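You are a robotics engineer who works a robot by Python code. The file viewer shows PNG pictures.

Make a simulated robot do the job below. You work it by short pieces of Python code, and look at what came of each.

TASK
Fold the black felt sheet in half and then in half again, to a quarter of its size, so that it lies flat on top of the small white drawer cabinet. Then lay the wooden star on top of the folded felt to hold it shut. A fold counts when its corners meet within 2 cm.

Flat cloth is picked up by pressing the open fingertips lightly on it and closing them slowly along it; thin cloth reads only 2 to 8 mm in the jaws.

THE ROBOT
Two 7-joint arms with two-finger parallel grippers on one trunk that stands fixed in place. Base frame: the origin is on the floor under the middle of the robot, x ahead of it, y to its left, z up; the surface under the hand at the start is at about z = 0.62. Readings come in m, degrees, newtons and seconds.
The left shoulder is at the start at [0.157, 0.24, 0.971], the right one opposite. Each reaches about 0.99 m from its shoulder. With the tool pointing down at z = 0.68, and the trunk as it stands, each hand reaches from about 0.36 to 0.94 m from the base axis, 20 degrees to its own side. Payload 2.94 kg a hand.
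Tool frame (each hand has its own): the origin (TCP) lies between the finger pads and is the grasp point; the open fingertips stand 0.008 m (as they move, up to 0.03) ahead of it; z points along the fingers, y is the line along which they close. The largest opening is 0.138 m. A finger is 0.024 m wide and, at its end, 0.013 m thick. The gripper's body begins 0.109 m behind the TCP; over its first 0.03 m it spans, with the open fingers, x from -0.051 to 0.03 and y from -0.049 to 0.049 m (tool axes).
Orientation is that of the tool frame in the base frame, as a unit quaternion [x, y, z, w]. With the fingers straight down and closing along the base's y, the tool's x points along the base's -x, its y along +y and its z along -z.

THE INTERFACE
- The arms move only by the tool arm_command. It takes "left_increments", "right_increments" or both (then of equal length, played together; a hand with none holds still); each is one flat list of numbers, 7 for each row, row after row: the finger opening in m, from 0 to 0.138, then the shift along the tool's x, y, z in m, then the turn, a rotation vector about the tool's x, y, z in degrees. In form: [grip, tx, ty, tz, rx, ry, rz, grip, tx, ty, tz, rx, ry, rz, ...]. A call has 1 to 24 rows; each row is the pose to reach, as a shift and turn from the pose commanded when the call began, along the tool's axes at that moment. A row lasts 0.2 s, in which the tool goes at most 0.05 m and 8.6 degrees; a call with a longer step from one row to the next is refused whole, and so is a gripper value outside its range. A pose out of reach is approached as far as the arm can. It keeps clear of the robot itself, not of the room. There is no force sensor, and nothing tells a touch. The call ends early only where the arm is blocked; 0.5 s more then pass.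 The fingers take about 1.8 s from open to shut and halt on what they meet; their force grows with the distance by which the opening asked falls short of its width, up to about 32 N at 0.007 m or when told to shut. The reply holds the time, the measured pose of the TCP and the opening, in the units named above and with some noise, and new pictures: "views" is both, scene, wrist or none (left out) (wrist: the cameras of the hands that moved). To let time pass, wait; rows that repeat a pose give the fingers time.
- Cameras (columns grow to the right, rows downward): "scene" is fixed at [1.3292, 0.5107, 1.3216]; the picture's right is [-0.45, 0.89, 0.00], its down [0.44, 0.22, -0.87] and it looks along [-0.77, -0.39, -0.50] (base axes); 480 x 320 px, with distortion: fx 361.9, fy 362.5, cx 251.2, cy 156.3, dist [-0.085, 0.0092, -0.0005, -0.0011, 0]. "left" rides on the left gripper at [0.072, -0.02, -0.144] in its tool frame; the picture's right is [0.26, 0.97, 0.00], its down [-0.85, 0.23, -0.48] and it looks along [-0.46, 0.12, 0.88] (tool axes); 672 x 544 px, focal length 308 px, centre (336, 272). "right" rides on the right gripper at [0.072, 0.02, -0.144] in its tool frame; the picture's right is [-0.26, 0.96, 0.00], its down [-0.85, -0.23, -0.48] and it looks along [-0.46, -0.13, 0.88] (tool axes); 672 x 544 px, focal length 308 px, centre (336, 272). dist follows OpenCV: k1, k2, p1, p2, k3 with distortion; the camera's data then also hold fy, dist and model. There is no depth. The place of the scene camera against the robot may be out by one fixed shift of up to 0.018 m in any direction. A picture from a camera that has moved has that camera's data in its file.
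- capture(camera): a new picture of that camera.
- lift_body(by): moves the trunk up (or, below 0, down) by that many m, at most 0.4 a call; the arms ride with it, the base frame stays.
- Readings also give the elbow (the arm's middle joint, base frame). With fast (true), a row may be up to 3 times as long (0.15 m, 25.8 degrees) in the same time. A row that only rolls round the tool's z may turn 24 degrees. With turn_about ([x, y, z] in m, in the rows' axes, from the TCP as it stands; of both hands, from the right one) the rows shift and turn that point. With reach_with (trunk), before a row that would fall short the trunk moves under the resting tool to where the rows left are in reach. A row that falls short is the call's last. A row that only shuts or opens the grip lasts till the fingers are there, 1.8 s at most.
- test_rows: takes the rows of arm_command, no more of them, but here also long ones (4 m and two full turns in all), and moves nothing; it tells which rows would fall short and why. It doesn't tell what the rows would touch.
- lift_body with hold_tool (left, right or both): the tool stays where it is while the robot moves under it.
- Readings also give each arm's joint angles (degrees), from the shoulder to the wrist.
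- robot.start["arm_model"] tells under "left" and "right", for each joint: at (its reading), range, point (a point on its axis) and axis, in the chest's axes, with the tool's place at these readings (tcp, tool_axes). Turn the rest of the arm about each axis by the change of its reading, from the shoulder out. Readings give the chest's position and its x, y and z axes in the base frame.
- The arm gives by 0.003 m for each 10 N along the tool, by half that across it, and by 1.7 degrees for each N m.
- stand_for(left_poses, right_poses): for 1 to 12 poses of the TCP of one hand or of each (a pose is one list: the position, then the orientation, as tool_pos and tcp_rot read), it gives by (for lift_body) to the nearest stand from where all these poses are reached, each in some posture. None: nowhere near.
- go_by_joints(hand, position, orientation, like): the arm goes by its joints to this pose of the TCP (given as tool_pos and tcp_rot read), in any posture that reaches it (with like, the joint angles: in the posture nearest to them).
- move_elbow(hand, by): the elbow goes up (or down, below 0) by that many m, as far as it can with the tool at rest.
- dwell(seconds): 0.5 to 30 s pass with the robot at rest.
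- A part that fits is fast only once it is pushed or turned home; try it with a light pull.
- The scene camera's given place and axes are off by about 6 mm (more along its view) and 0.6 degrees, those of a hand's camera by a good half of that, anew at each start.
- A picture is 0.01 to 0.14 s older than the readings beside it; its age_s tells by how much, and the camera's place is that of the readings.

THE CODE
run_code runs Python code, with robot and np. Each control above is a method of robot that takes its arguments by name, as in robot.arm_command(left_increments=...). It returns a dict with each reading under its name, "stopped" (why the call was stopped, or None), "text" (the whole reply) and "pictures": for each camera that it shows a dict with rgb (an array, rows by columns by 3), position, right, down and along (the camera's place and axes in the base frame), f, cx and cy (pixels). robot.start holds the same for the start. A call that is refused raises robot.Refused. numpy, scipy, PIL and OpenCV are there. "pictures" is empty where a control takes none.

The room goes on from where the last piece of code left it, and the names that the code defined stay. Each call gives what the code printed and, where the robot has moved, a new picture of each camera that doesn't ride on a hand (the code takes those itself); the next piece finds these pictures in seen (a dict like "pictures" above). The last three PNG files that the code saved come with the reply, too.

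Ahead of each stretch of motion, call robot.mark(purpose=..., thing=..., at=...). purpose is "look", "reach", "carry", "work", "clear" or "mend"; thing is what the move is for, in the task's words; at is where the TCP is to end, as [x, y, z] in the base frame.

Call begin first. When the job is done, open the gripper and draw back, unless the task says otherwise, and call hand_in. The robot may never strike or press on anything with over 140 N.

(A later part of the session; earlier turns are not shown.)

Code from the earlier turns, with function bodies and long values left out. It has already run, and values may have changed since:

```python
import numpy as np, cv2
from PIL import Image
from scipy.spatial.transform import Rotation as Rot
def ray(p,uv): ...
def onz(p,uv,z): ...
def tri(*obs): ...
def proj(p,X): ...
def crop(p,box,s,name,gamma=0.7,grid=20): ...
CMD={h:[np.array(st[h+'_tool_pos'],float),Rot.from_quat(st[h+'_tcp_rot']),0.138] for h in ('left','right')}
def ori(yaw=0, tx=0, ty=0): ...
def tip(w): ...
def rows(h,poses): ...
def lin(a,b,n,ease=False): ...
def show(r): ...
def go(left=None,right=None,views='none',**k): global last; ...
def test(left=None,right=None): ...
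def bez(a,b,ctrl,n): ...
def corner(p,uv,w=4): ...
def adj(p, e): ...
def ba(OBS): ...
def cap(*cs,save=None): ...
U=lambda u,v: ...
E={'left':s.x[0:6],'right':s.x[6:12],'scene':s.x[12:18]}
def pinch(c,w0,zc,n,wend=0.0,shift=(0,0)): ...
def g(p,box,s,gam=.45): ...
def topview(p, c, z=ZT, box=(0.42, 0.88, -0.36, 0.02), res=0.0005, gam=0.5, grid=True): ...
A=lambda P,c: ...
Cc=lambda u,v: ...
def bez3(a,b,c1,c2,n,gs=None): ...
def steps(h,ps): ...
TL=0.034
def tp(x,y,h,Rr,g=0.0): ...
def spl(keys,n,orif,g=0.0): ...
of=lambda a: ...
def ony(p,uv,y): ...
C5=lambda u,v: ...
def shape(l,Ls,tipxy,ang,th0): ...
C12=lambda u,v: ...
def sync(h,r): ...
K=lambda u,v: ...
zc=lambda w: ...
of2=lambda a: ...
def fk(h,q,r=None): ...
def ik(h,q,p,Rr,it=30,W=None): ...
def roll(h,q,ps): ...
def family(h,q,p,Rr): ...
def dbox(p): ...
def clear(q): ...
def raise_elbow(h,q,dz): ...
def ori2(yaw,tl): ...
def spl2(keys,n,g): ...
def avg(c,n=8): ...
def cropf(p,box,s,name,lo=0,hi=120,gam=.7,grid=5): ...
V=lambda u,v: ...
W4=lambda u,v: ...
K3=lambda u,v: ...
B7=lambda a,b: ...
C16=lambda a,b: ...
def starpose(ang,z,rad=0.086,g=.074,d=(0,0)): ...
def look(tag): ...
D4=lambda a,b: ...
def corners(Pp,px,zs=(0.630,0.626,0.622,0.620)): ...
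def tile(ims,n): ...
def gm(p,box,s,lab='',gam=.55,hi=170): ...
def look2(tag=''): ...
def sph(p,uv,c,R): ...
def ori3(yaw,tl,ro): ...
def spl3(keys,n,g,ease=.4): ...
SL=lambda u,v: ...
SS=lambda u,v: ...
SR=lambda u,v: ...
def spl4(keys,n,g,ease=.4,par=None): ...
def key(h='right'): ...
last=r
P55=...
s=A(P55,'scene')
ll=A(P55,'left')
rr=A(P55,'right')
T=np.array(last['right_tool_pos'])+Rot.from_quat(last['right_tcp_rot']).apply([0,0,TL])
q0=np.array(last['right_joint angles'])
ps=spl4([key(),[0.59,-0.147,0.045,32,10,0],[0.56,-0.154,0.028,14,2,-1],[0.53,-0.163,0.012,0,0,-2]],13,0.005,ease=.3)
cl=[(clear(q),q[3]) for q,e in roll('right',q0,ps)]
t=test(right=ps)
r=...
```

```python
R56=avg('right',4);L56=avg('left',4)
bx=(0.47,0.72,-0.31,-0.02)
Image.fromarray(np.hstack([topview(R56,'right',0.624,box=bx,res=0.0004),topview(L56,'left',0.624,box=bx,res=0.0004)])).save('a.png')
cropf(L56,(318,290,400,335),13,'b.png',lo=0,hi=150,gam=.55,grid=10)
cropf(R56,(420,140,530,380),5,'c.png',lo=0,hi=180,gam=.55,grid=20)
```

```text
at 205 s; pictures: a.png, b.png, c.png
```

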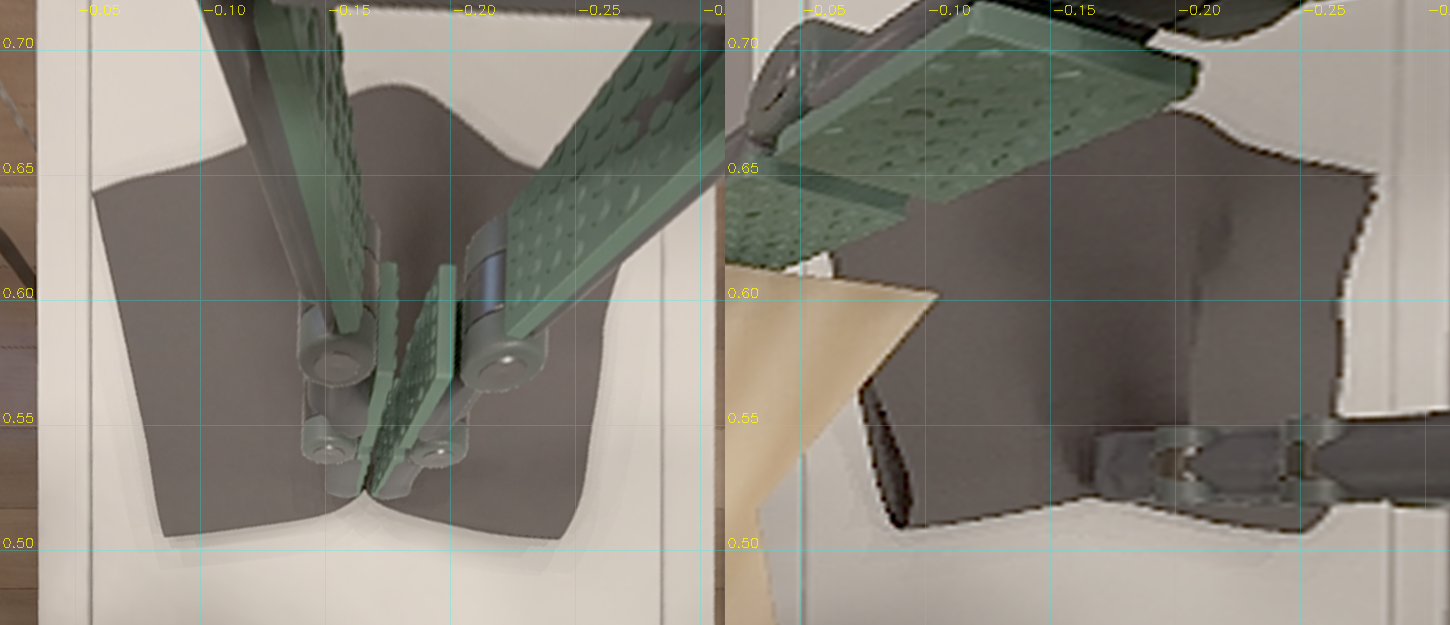

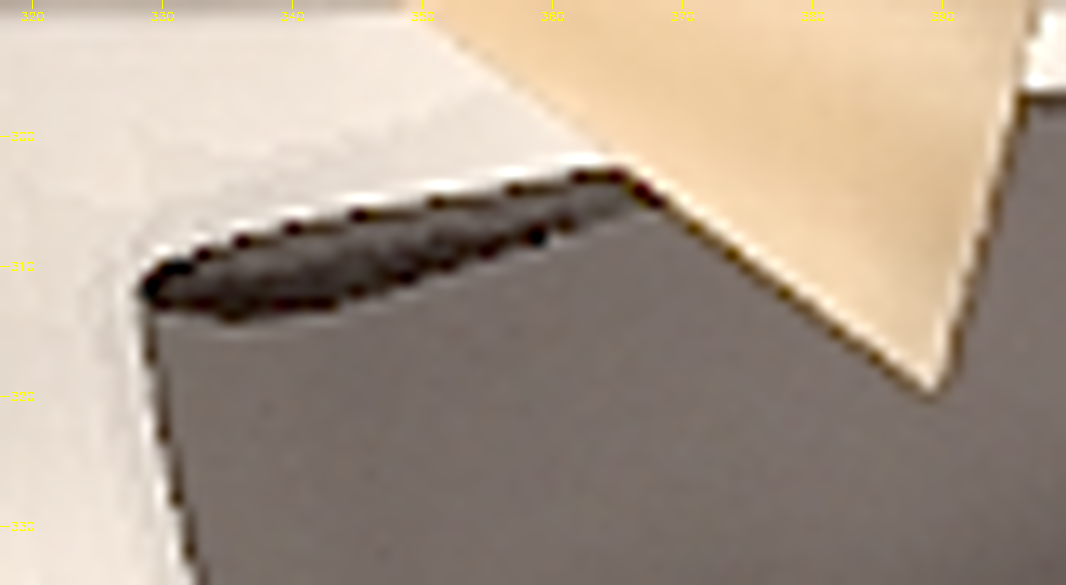

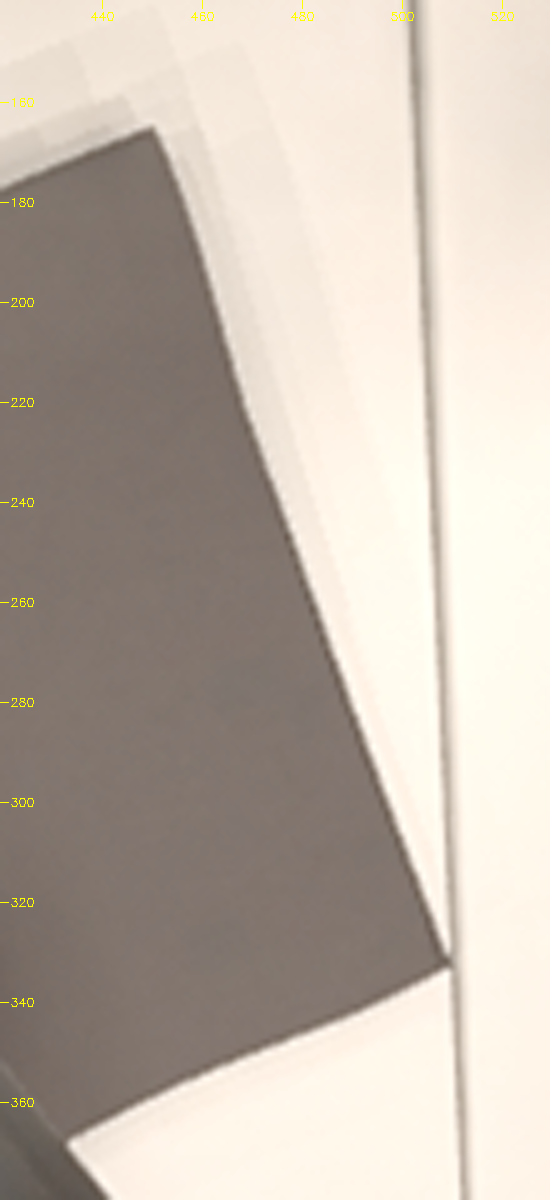

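```python
ps=lin(CMD['right'],tp(0.53,-0.163,0.060,ori(-2),0.005),7,True)
robot.mark(purpose='work',thing='black felt sheet (raise the second fold line)',at=ps[-1][0].round(3).tolist())
r=go(right=ps)
P57=look2()
```

```text
t 206.8 stopped None
left [0.5228 0.1096 0.859 ] err [-2.2 -0.4 -1. ] rot err [ 0.2 -0.  -0.4] grip 0.0813 J [119.0, 67.5, -70.5, 131.0, 115.4, -89.6, -14.4] elb [0.4336, 0.4552, 1.1073]
right [ 0.5292 -0.1616  0.7131] err [-0.8  1.4  0.6] rot err [ 0.2 -0.1  0.1] grip 0.0039 J [108.7, 72.6, -87.5, 138.3, 94.1, -75.3, 90.0] elb [0.4189, -0.4966, 1.0546]
at 207 s; pictures: scene, a.png, b.png, c.png
```

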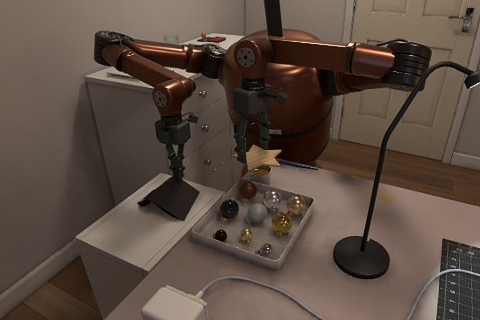

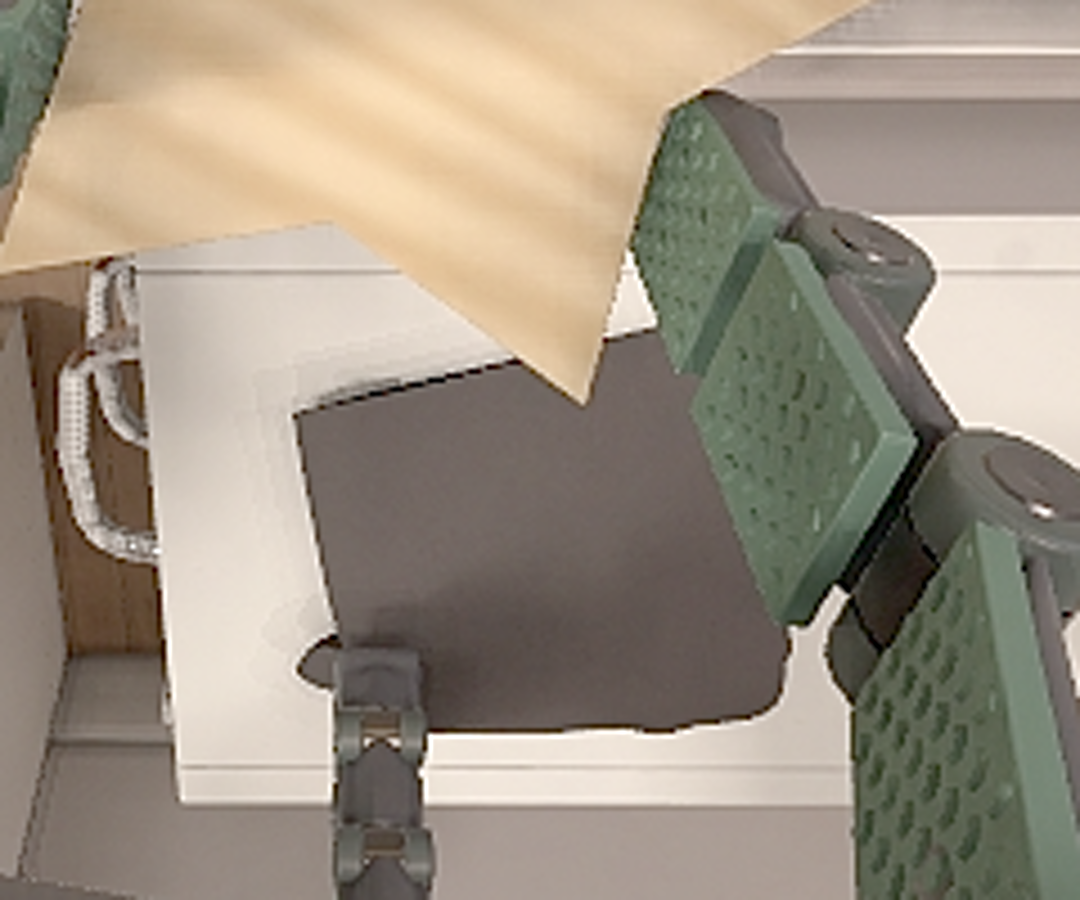

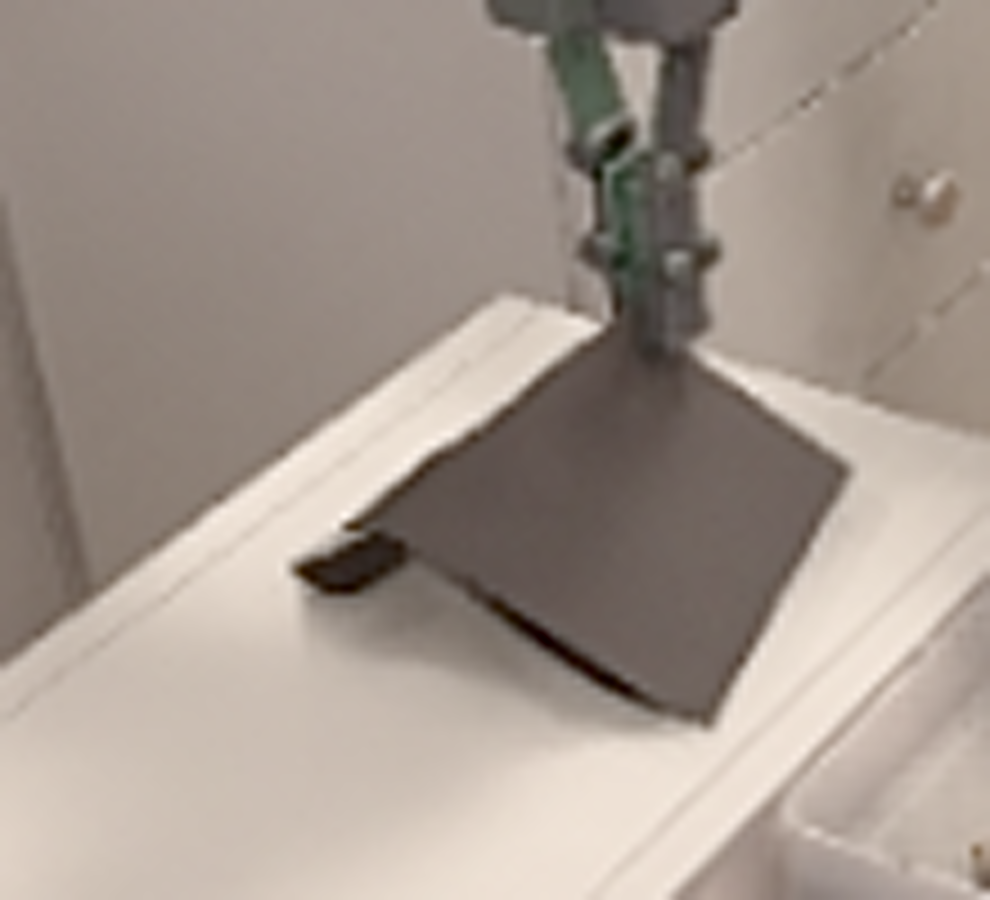

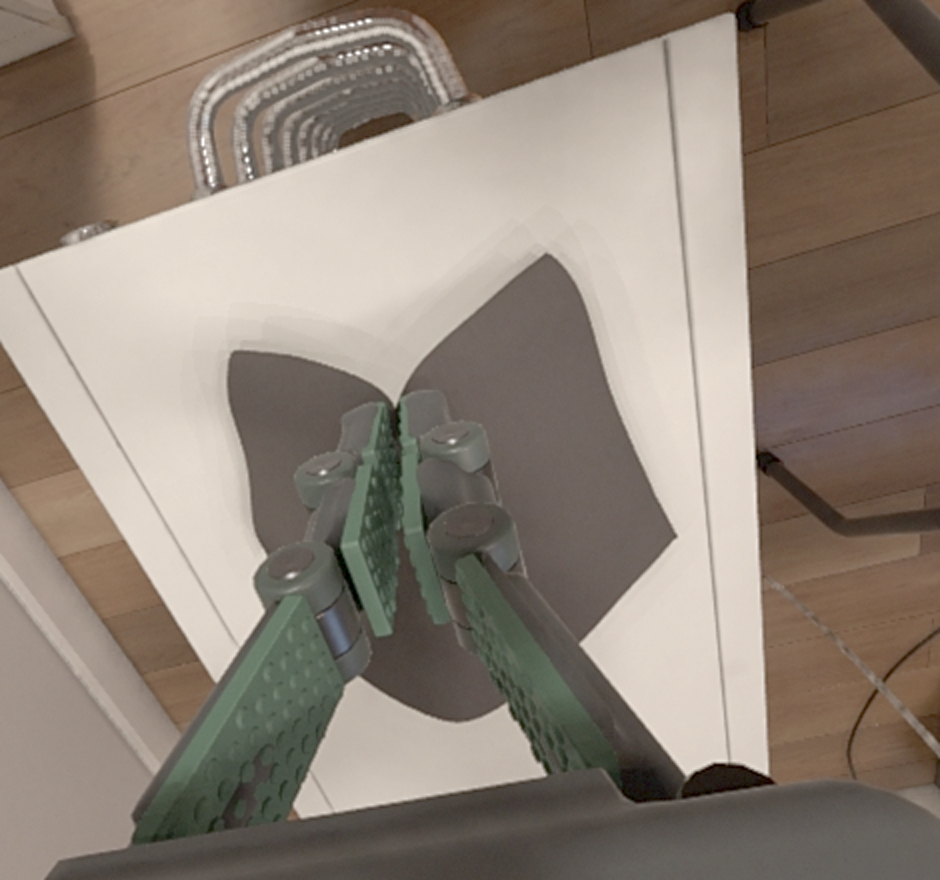

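```python
S57=avg('scene',24);s=adj(S57,E['scene']);ll=A(P57,'left');rr=A(P57,'right')
print('tubeA',tri((ll,SL(297,668)),(rr,SR(232,351))))
print('tubeB',tri((ll,SL(295,413)),(rr,SR(548,254)),(s,SS(850,470))))
print('c12',tri((s,SS(712,725)),(rr,SR(677,537))))
print('c3',onz(s,SS(292,570),0.62),onz(s,SS(330,595),0.62))
for a in [(345,528),(400,545),(430,560)]:
  print('apex',a,tri((s,SS(*a)),(rr,SR(460,721))),tri((s,SS(*a)),(ll,SL(770,705))))
print(tri((rr,SR(460,721)),(ll,SL(775,700))))
cropf(S57,(130,170,205,228),15,'a.png',lo=5,hi=90,gam=.6)
```

```text
tubeA (array([ 0.5012, -0.2223,  0.6309]), [0.0014, 0.0014])
tubeB (array([ 0.5032, -0.1038,  0.6251]), [0.0029, 0.0018, 0.0021])
c12 (array([ 0.6438, -0.0672,  0.6162]), [0.0005, 0.0005])
c3 [ 0.6453 -0.2529  0.62  ] [ 0.6505 -0.2302  0.62  ]
apex (345, 528) (array([ 0.6714, -0.1874,  0.6739]), [0.0058, 0.0058]) (array([ 0.667 , -0.1986,  0.6708]), [0.0, 0.0])
apex (400, 545) (array([ 0.6656, -0.1794,  0.6713]), [0.0037, 0.0037]) (array([ 0.6633, -0.1826,  0.6743]), [0.0078, 0.0078])
apex (430, 560) (array([ 0.6637, -0.1747,  0.6687]), [0.0094, 0.0094]) (array([ 0.6618, -0.1742,  0.6749]), [0.0129, 0.0129])
(array([ 0.662 , -0.1822,  0.6803]), [0.0025, 0.0025])
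at 207 s; pictures: a.png
```

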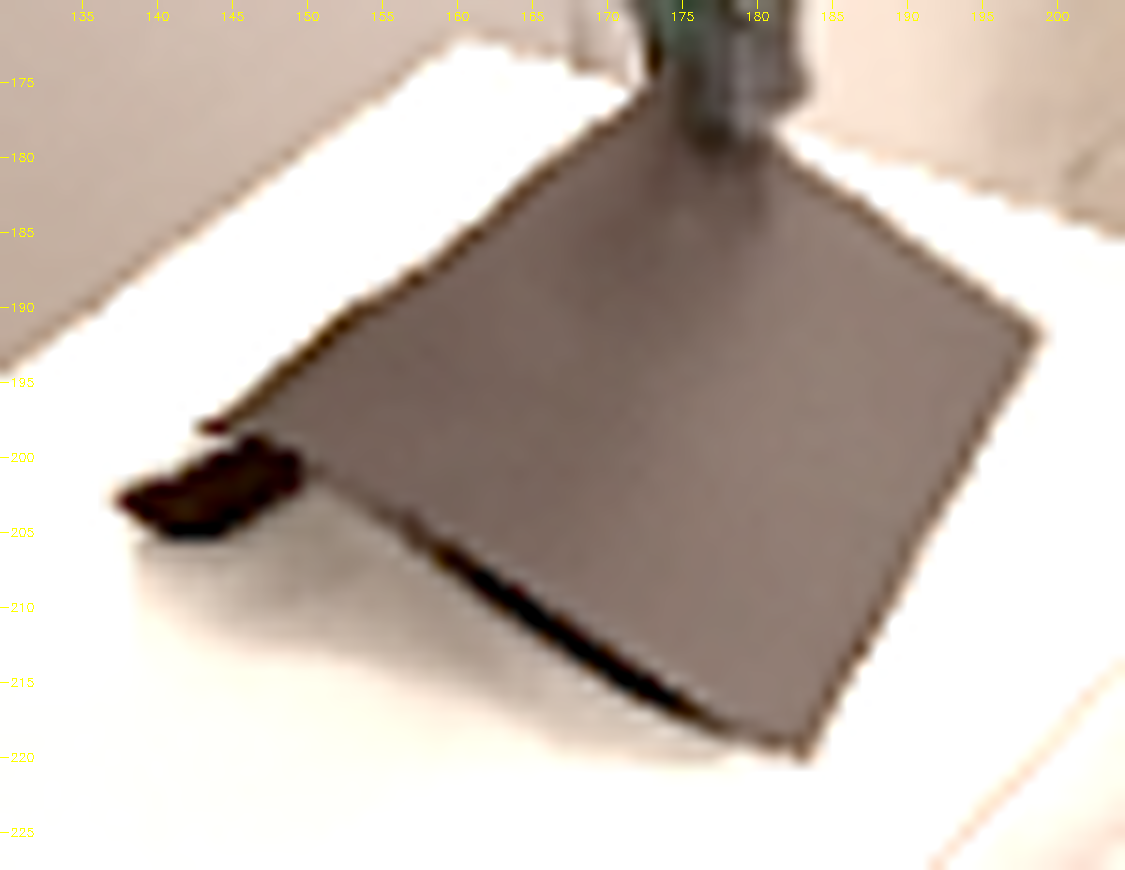

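```python
print(np.round(robot.start['arm_model']['right']['range'],0))
q0=np.array(last['right_joint angles'])
for x,pt,tl in [(0.57,14,0),(0.58,16,0),(0.585,18,5),(0.57,16,10)]:
    ps=lin(CMD['right'],tp(x,-0.160,0.068,ori(3,tl,-pt),0.005),7,True)
    q,e=roll('right',q0,ps)[-1];w=fk('right',q)[2][5];print(x,pt,tl,q,e,w.round(3),round(clear(q),3))
    test(right=ps)
```

```text
[[ -66.  170.]
 [ -23.  147.]
 [-147.  147.]
 [   2.  144.]
 [-164.  164.]
 [-115.  115.]
 [-172.  172.]]
0.57 14 0 [107.  74. -90. 143.  76. -75.  93.] [ 0.415 -0.499  1.049] [ 0.5   -0.164  0.964] 0.113
every row is in reach
0.58 16 0 [107.  73. -90. 143.  73. -75.  93.] [ 0.416 -0.499  1.046] [ 0.498 -0.157  0.966] 0.114
every row is in reach
0.585 18 5 [104.  78. -89. 144.  69. -69.  91.] [ 0.395 -0.521  1.04 ] [ 0.497 -0.187  0.965] 0.104
every row is in reach
0.57 16 10 [102.  82. -88. 146.  71. -63.  87.] [ 0.371 -0.539  1.04 ] [ 0.489 -0.209  0.962] 0.1
every row is in reach
at 207 s; pictures: scene
```

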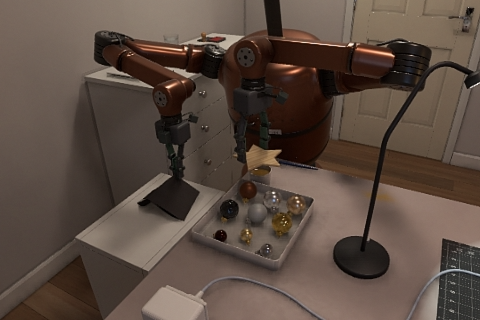

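```python
ps=lin(CMD['right'],tp(0.578,-0.160,0.067,ori(4,-5,-15),0.005),8,True)
print(roll('right',q0,ps)[-1])
robot.mark(purpose='work',thing='black felt sheet (raise the second fold line)',at=ps[-1][0].round(3).tolist())
r=go(right=ps)
P58=look2()
```

```text
(array([109.,  69., -91., 141.,  76., -80.,  95.]), array([ 0.436, -0.477,  1.051]))
t 208.9 stopped None
left [0.5229 0.1097 0.8588] err [-2.1 -0.3 -1.2] rot err [ 0.2 -0.  -0.4] grip 0.0813 J [119.0, 67.5, -70.5, 131.0, 115.4, -89.6, -14.4] elb [0.4336, 0.4552, 1.1073]
right [ 0.5683 -0.1557  0.7179] err [-0.9336  1.3367 -0.3165] rot err [ 0.1 -0.  -0.1] grip 0.0039 J [108.7, 68.9, -90.4, 141.3, 75.4, -80.0, 95.1] elb [0.4364, -0.4791, 1.0489]
at 209 s; pictures: scene, a.png, b.png, c.png
```

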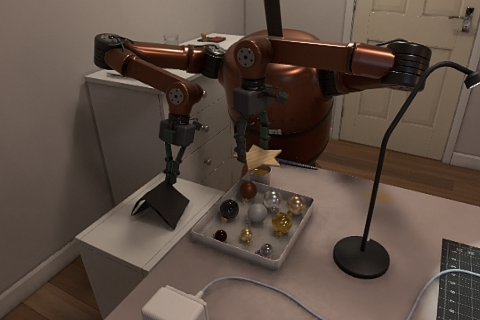

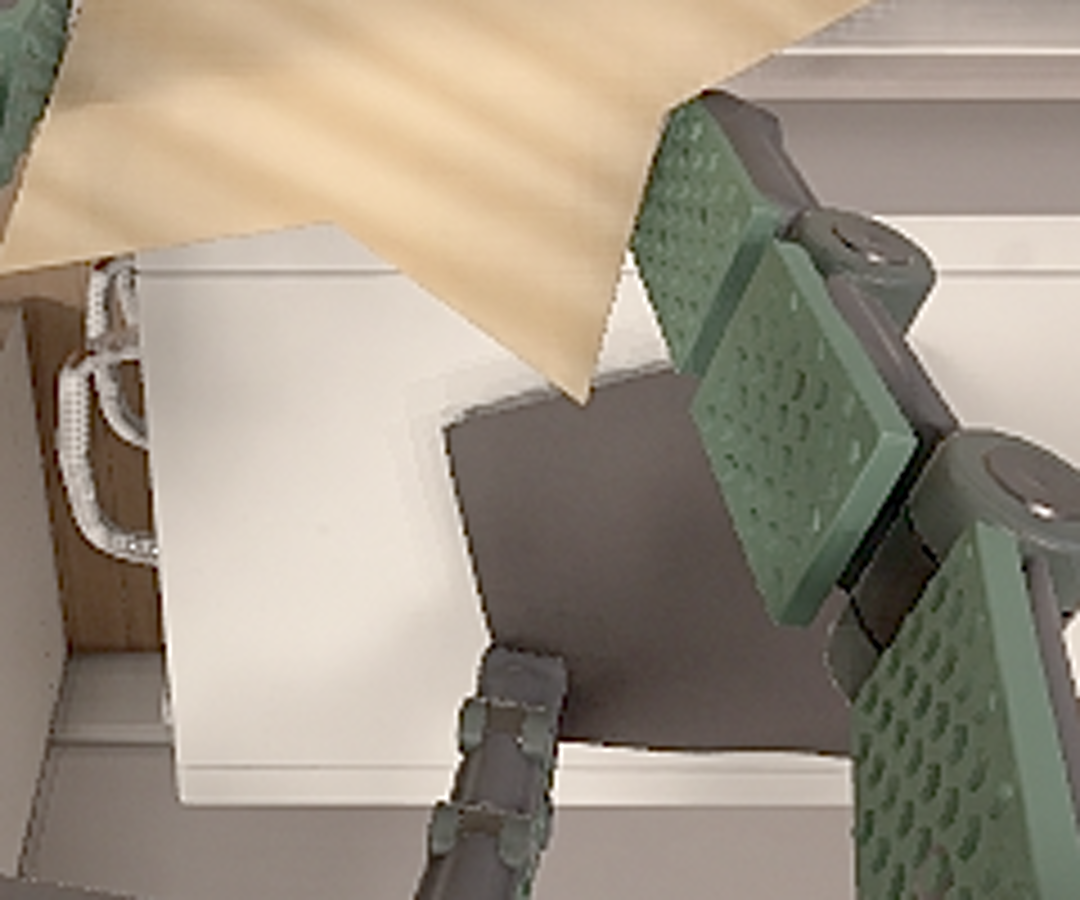

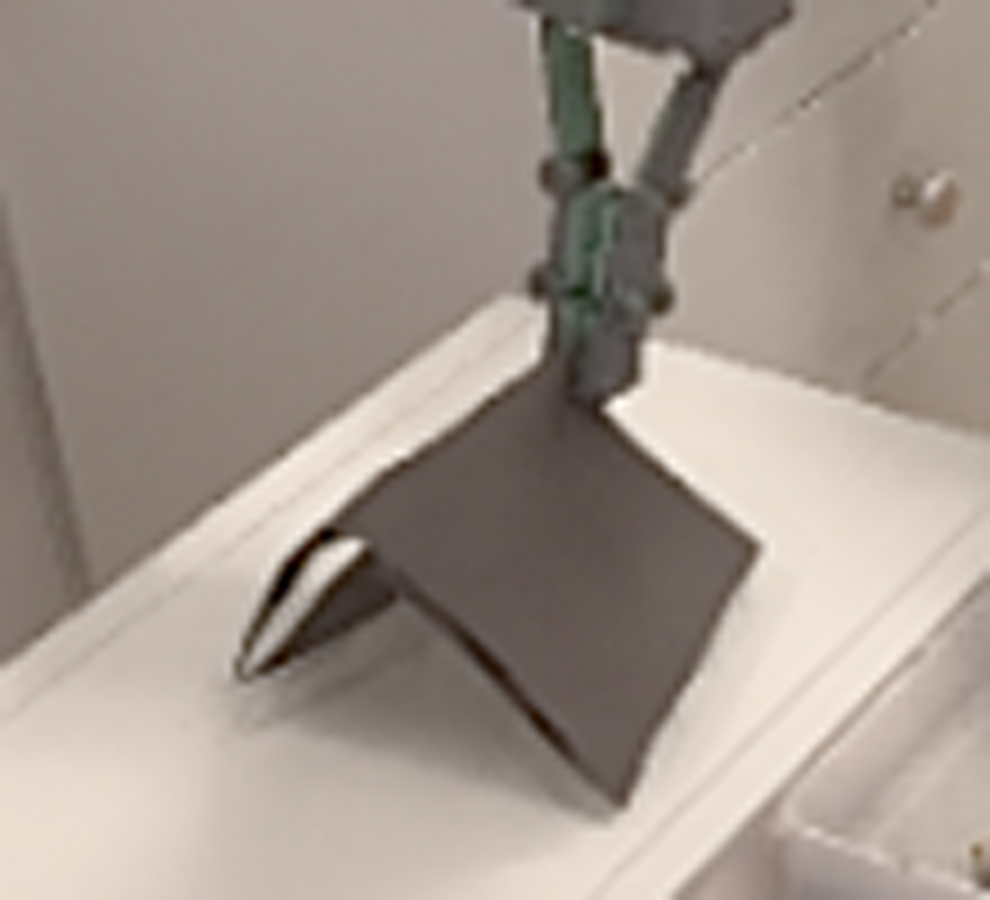

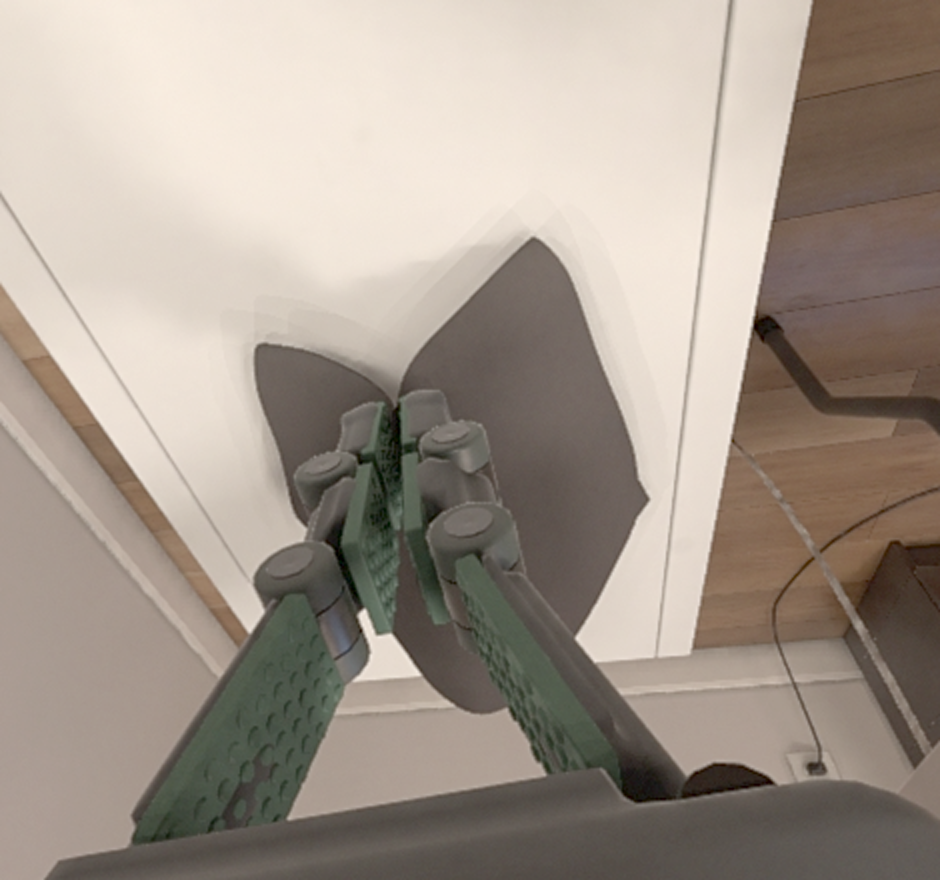

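```python
S58=avg('scene',24);s=adj(S58,E['scene']);ll=A(P58,'left');rr=A(P58,'right')
print('tubeB',tri((ll,SL(443,430)),(rr,SR(533,237)),(s,SS(762,545))))
print('tubeA',onz(rr,SR(258,344),0.628))
print('c12',tri((s,SS(622,805)),(rr,SR(649,497))))
T=np.array(last['right_tool_pos'])+Rot.from_quat(last['right_tcp_rot']).apply([0,0,TL]);print('tip',T)
print('c34',onz(s,SS(240,678),0.62),onz(s,SS(240,678),0.63))
for a in [(325,533),(345,530),(365,538)]:
  print('apex',a,tri((s,SS(*a)),(rr,SR(485,713))))
cropf(S58,(124,175,196,236),15,'a.png',lo=5,hi=110,gam=.6)
```

```text
tubeB (array([ 0.5538, -0.1122,  0.6216]), [0.0044, 0.0005, 0.0042])
tubeA [ 0.5711 -0.2192  0.628 ]
c12 (array([ 0.694 , -0.0663,  0.6194]), [0.0002, 0.0002])
tip [ 0.5771 -0.1586  0.6852]
c34 [ 0.7019 -0.2261  0.62  ] [ 0.7107 -0.2157  0.63  ]
apex (325, 533) (array([ 0.7149, -0.1557,  0.7134]), [0.0009, 0.0009])
apex (345, 530) (array([ 0.7104, -0.1536,  0.714 ]), [0.0014, 0.0014])
apex (365, 538) (array([ 0.7082, -0.1509,  0.7127]), [0.0047, 0.0047])
at 209 s; pictures: a.png
```

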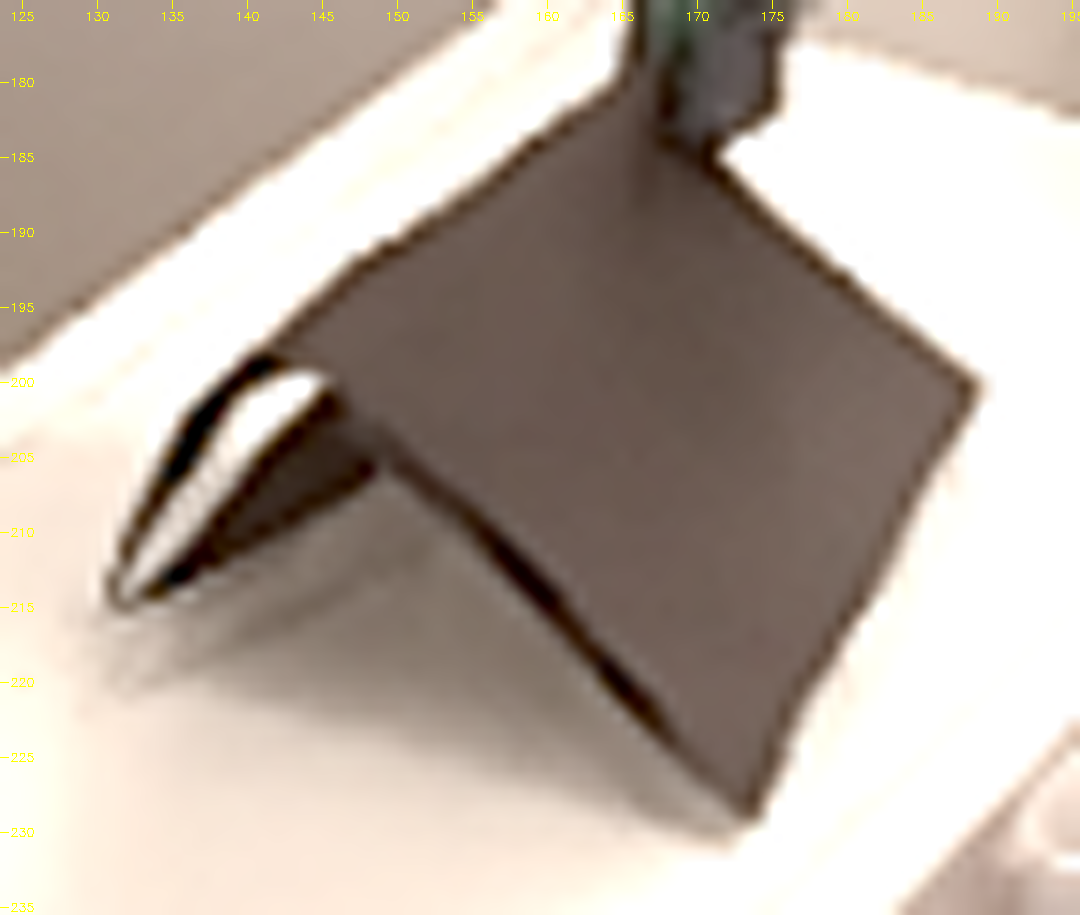

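```python
q0=np.array(last['right_joint angles'])
a=tp(0.576,-0.160,0.063,ori(4,-3,-11),0.005)
ps=lin(CMD['right'],a,3)
o=[a[0],a[1],0.065]
ps+=[o]*3
ps+=spl4([[0.576,-0.160,0.063,-3,11,4],[0.583,-0.160,0.098,-3,11,4],[0.615,-0.159,0.116,-5,12,4],[0.655,-0.157,0.116,-8,13,4]],8,0.065)
print(steps('right',ps))
q,e=roll('right',q0,ps)[-1];w=fk('right',q)[2][5];print(q,e,w.round(3),0.4336+0.523+e[0]+w[0])
robot.mark(purpose='reach',thing='black felt sheet (middle of the second fold line)',at=ps[-1][0].round(3).tolist())
r=go(right=ps)
P59=look2()
```

```text
(np.float64(0.017674783638802555), np.float64(1.490651431376732))
[115.  64. -88. 124.  87. -84.  82.] [ 0.454 -0.444  1.072] [ 0.592 -0.116  1.02 ] 2.0026905920932645
t 213.1 stopped None
left [0.5228 0.1095 0.8589] err [-2.2 -0.5 -1.1] rot err [ 0.2 -0.  -0.4] grip 0.0813 J [117.6, 67.1, -71.4, 130.9, 114.0, -88.8, -14.8] elb [0.4292, 0.4572, 1.113]
right [ 0.6463 -0.1539  0.7676] err [-1.1261 -1.6319  0.2938] rot err [-0.1 -0.1 -0.1] grip 0.0645 J [112.3, 63.2, -87.6, 123.9, 85.3, -83.5, 82.2] elb [0.4543, -0.4443, 1.0765]
at 213 s; pictures: scene, a.png, b.png, c.png
```

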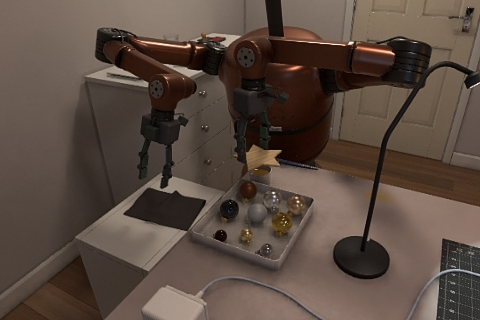

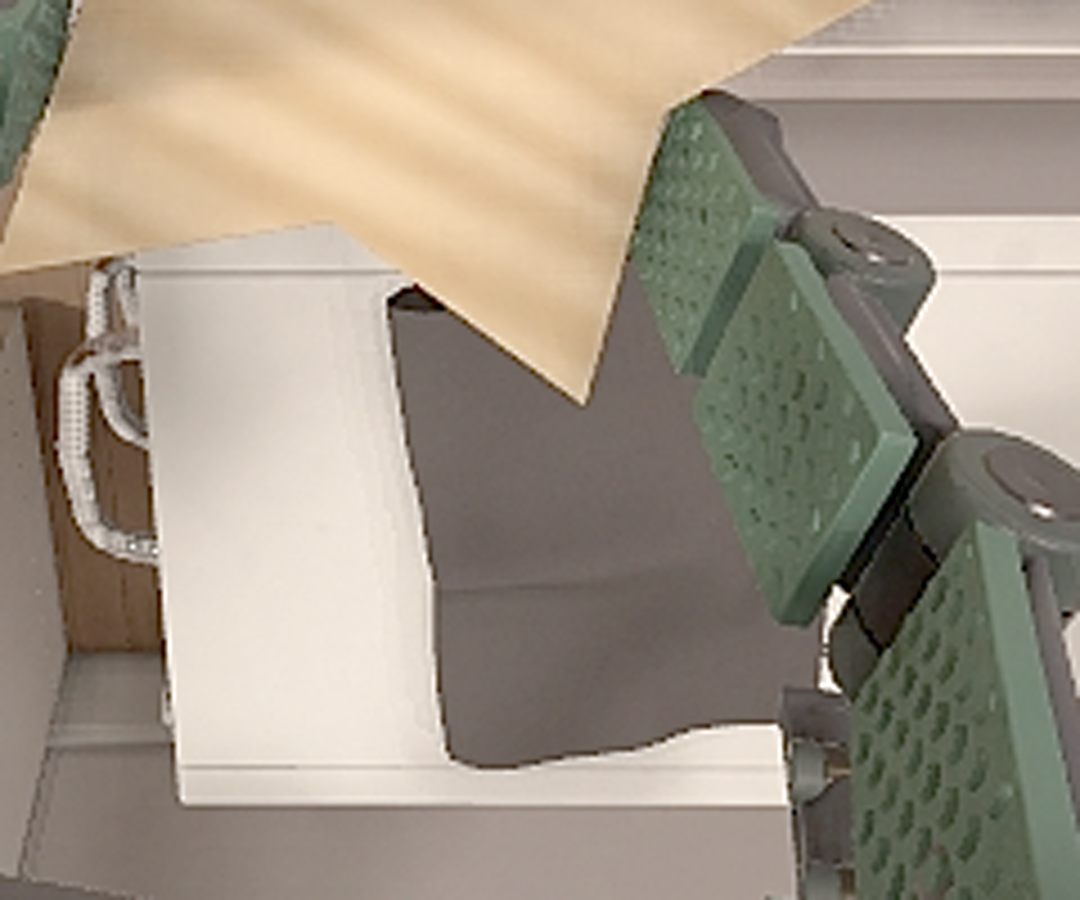

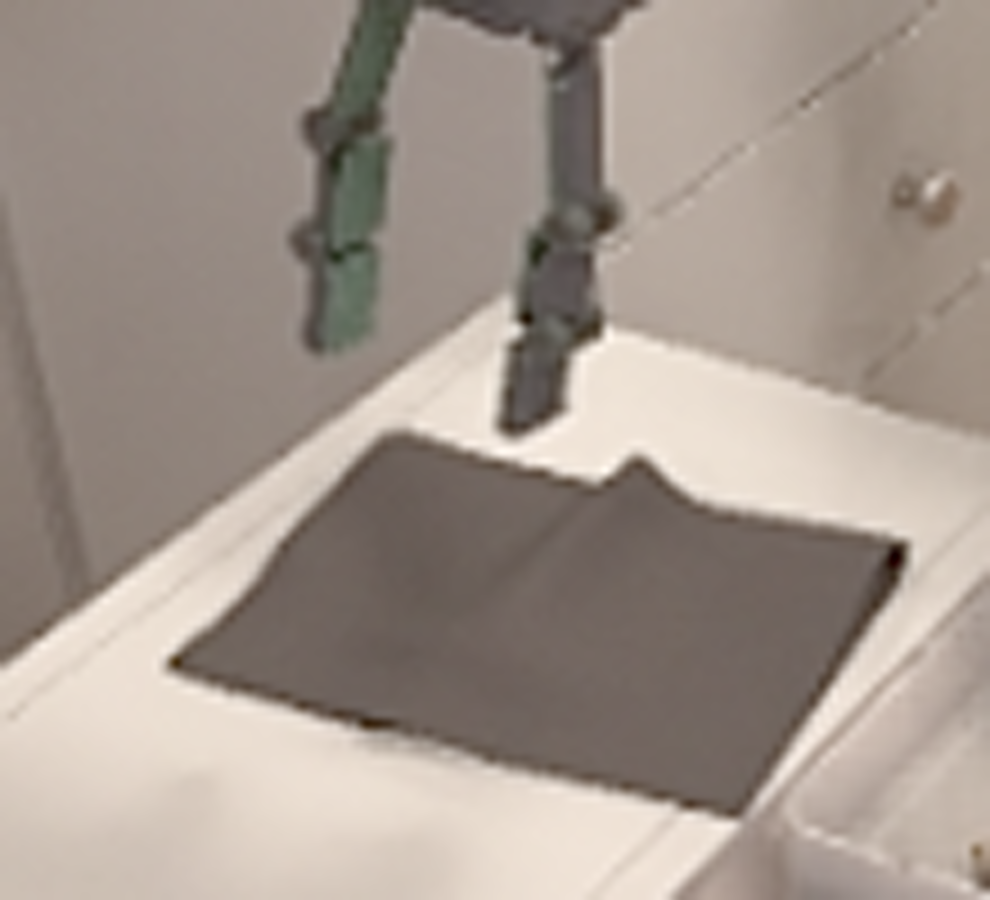

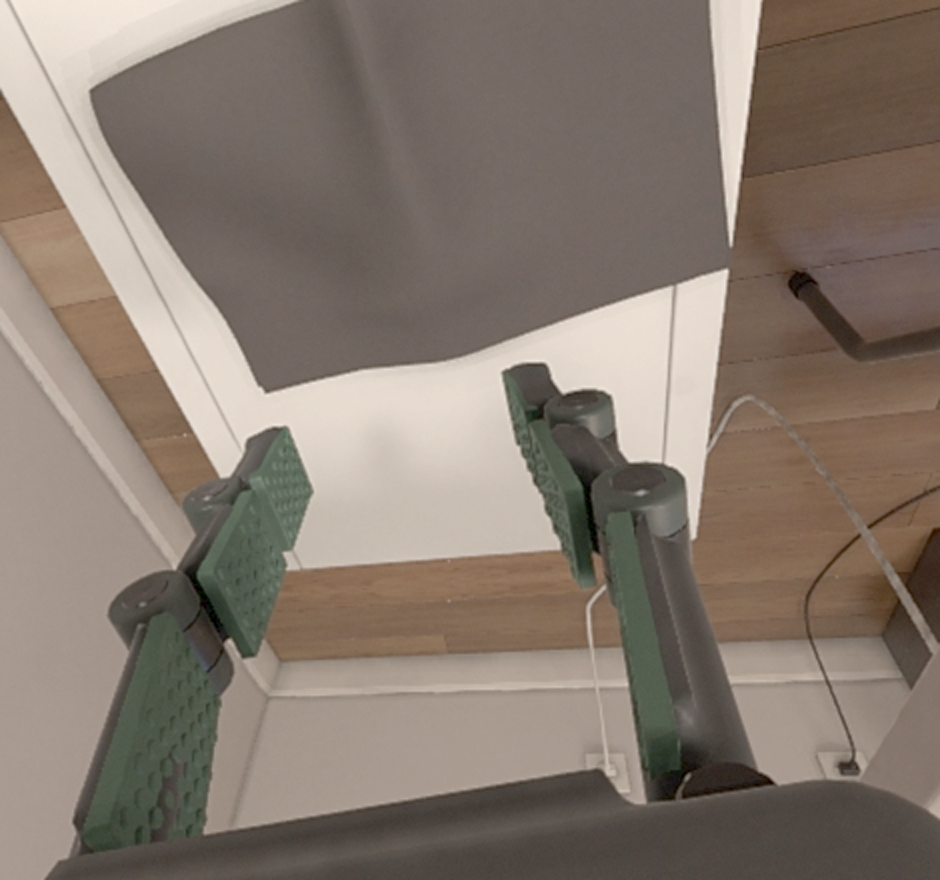

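```python
S59=avg('scene',24);R59=avg('right',4);L59=avg('left',4)
s=adj(S59,E['scene']);ll=adj(L59,E['left']);rr=adj(R59,E['right'])
bx=(0.49,0.74,-0.33,-0.01)
Image.fromarray(np.hstack([topview(R59,'right',0.623,box=bx,res=0.00042),topview(L59,'left',0.623,box=bx,res=0.00042)])).save('a.png')
Image.fromarray(topview(S59,'scene',0.623,box=bx,res=0.00042)).save('b.png')
crop(R59,(0,0,672,544),1.8,'c.png',gamma=.6,grid=50)
print('wall',[onz(rr,SR(*p),0.0).round(3) for p in [(283,661),(250,620),(165,530),(500,650),(880,635)]])
```

```text
wall [array([ 1.943, -0.877,  0.   ]), array([ 1.745, -0.894,  0.   ]), array([ 1.395, -0.954,  0.   ]), array([ 1.935, -0.272,  0.   ]), array([1.942, 0.594, 0.   ])]
at 213 s; pictures: a.png, b.png, c.png
```

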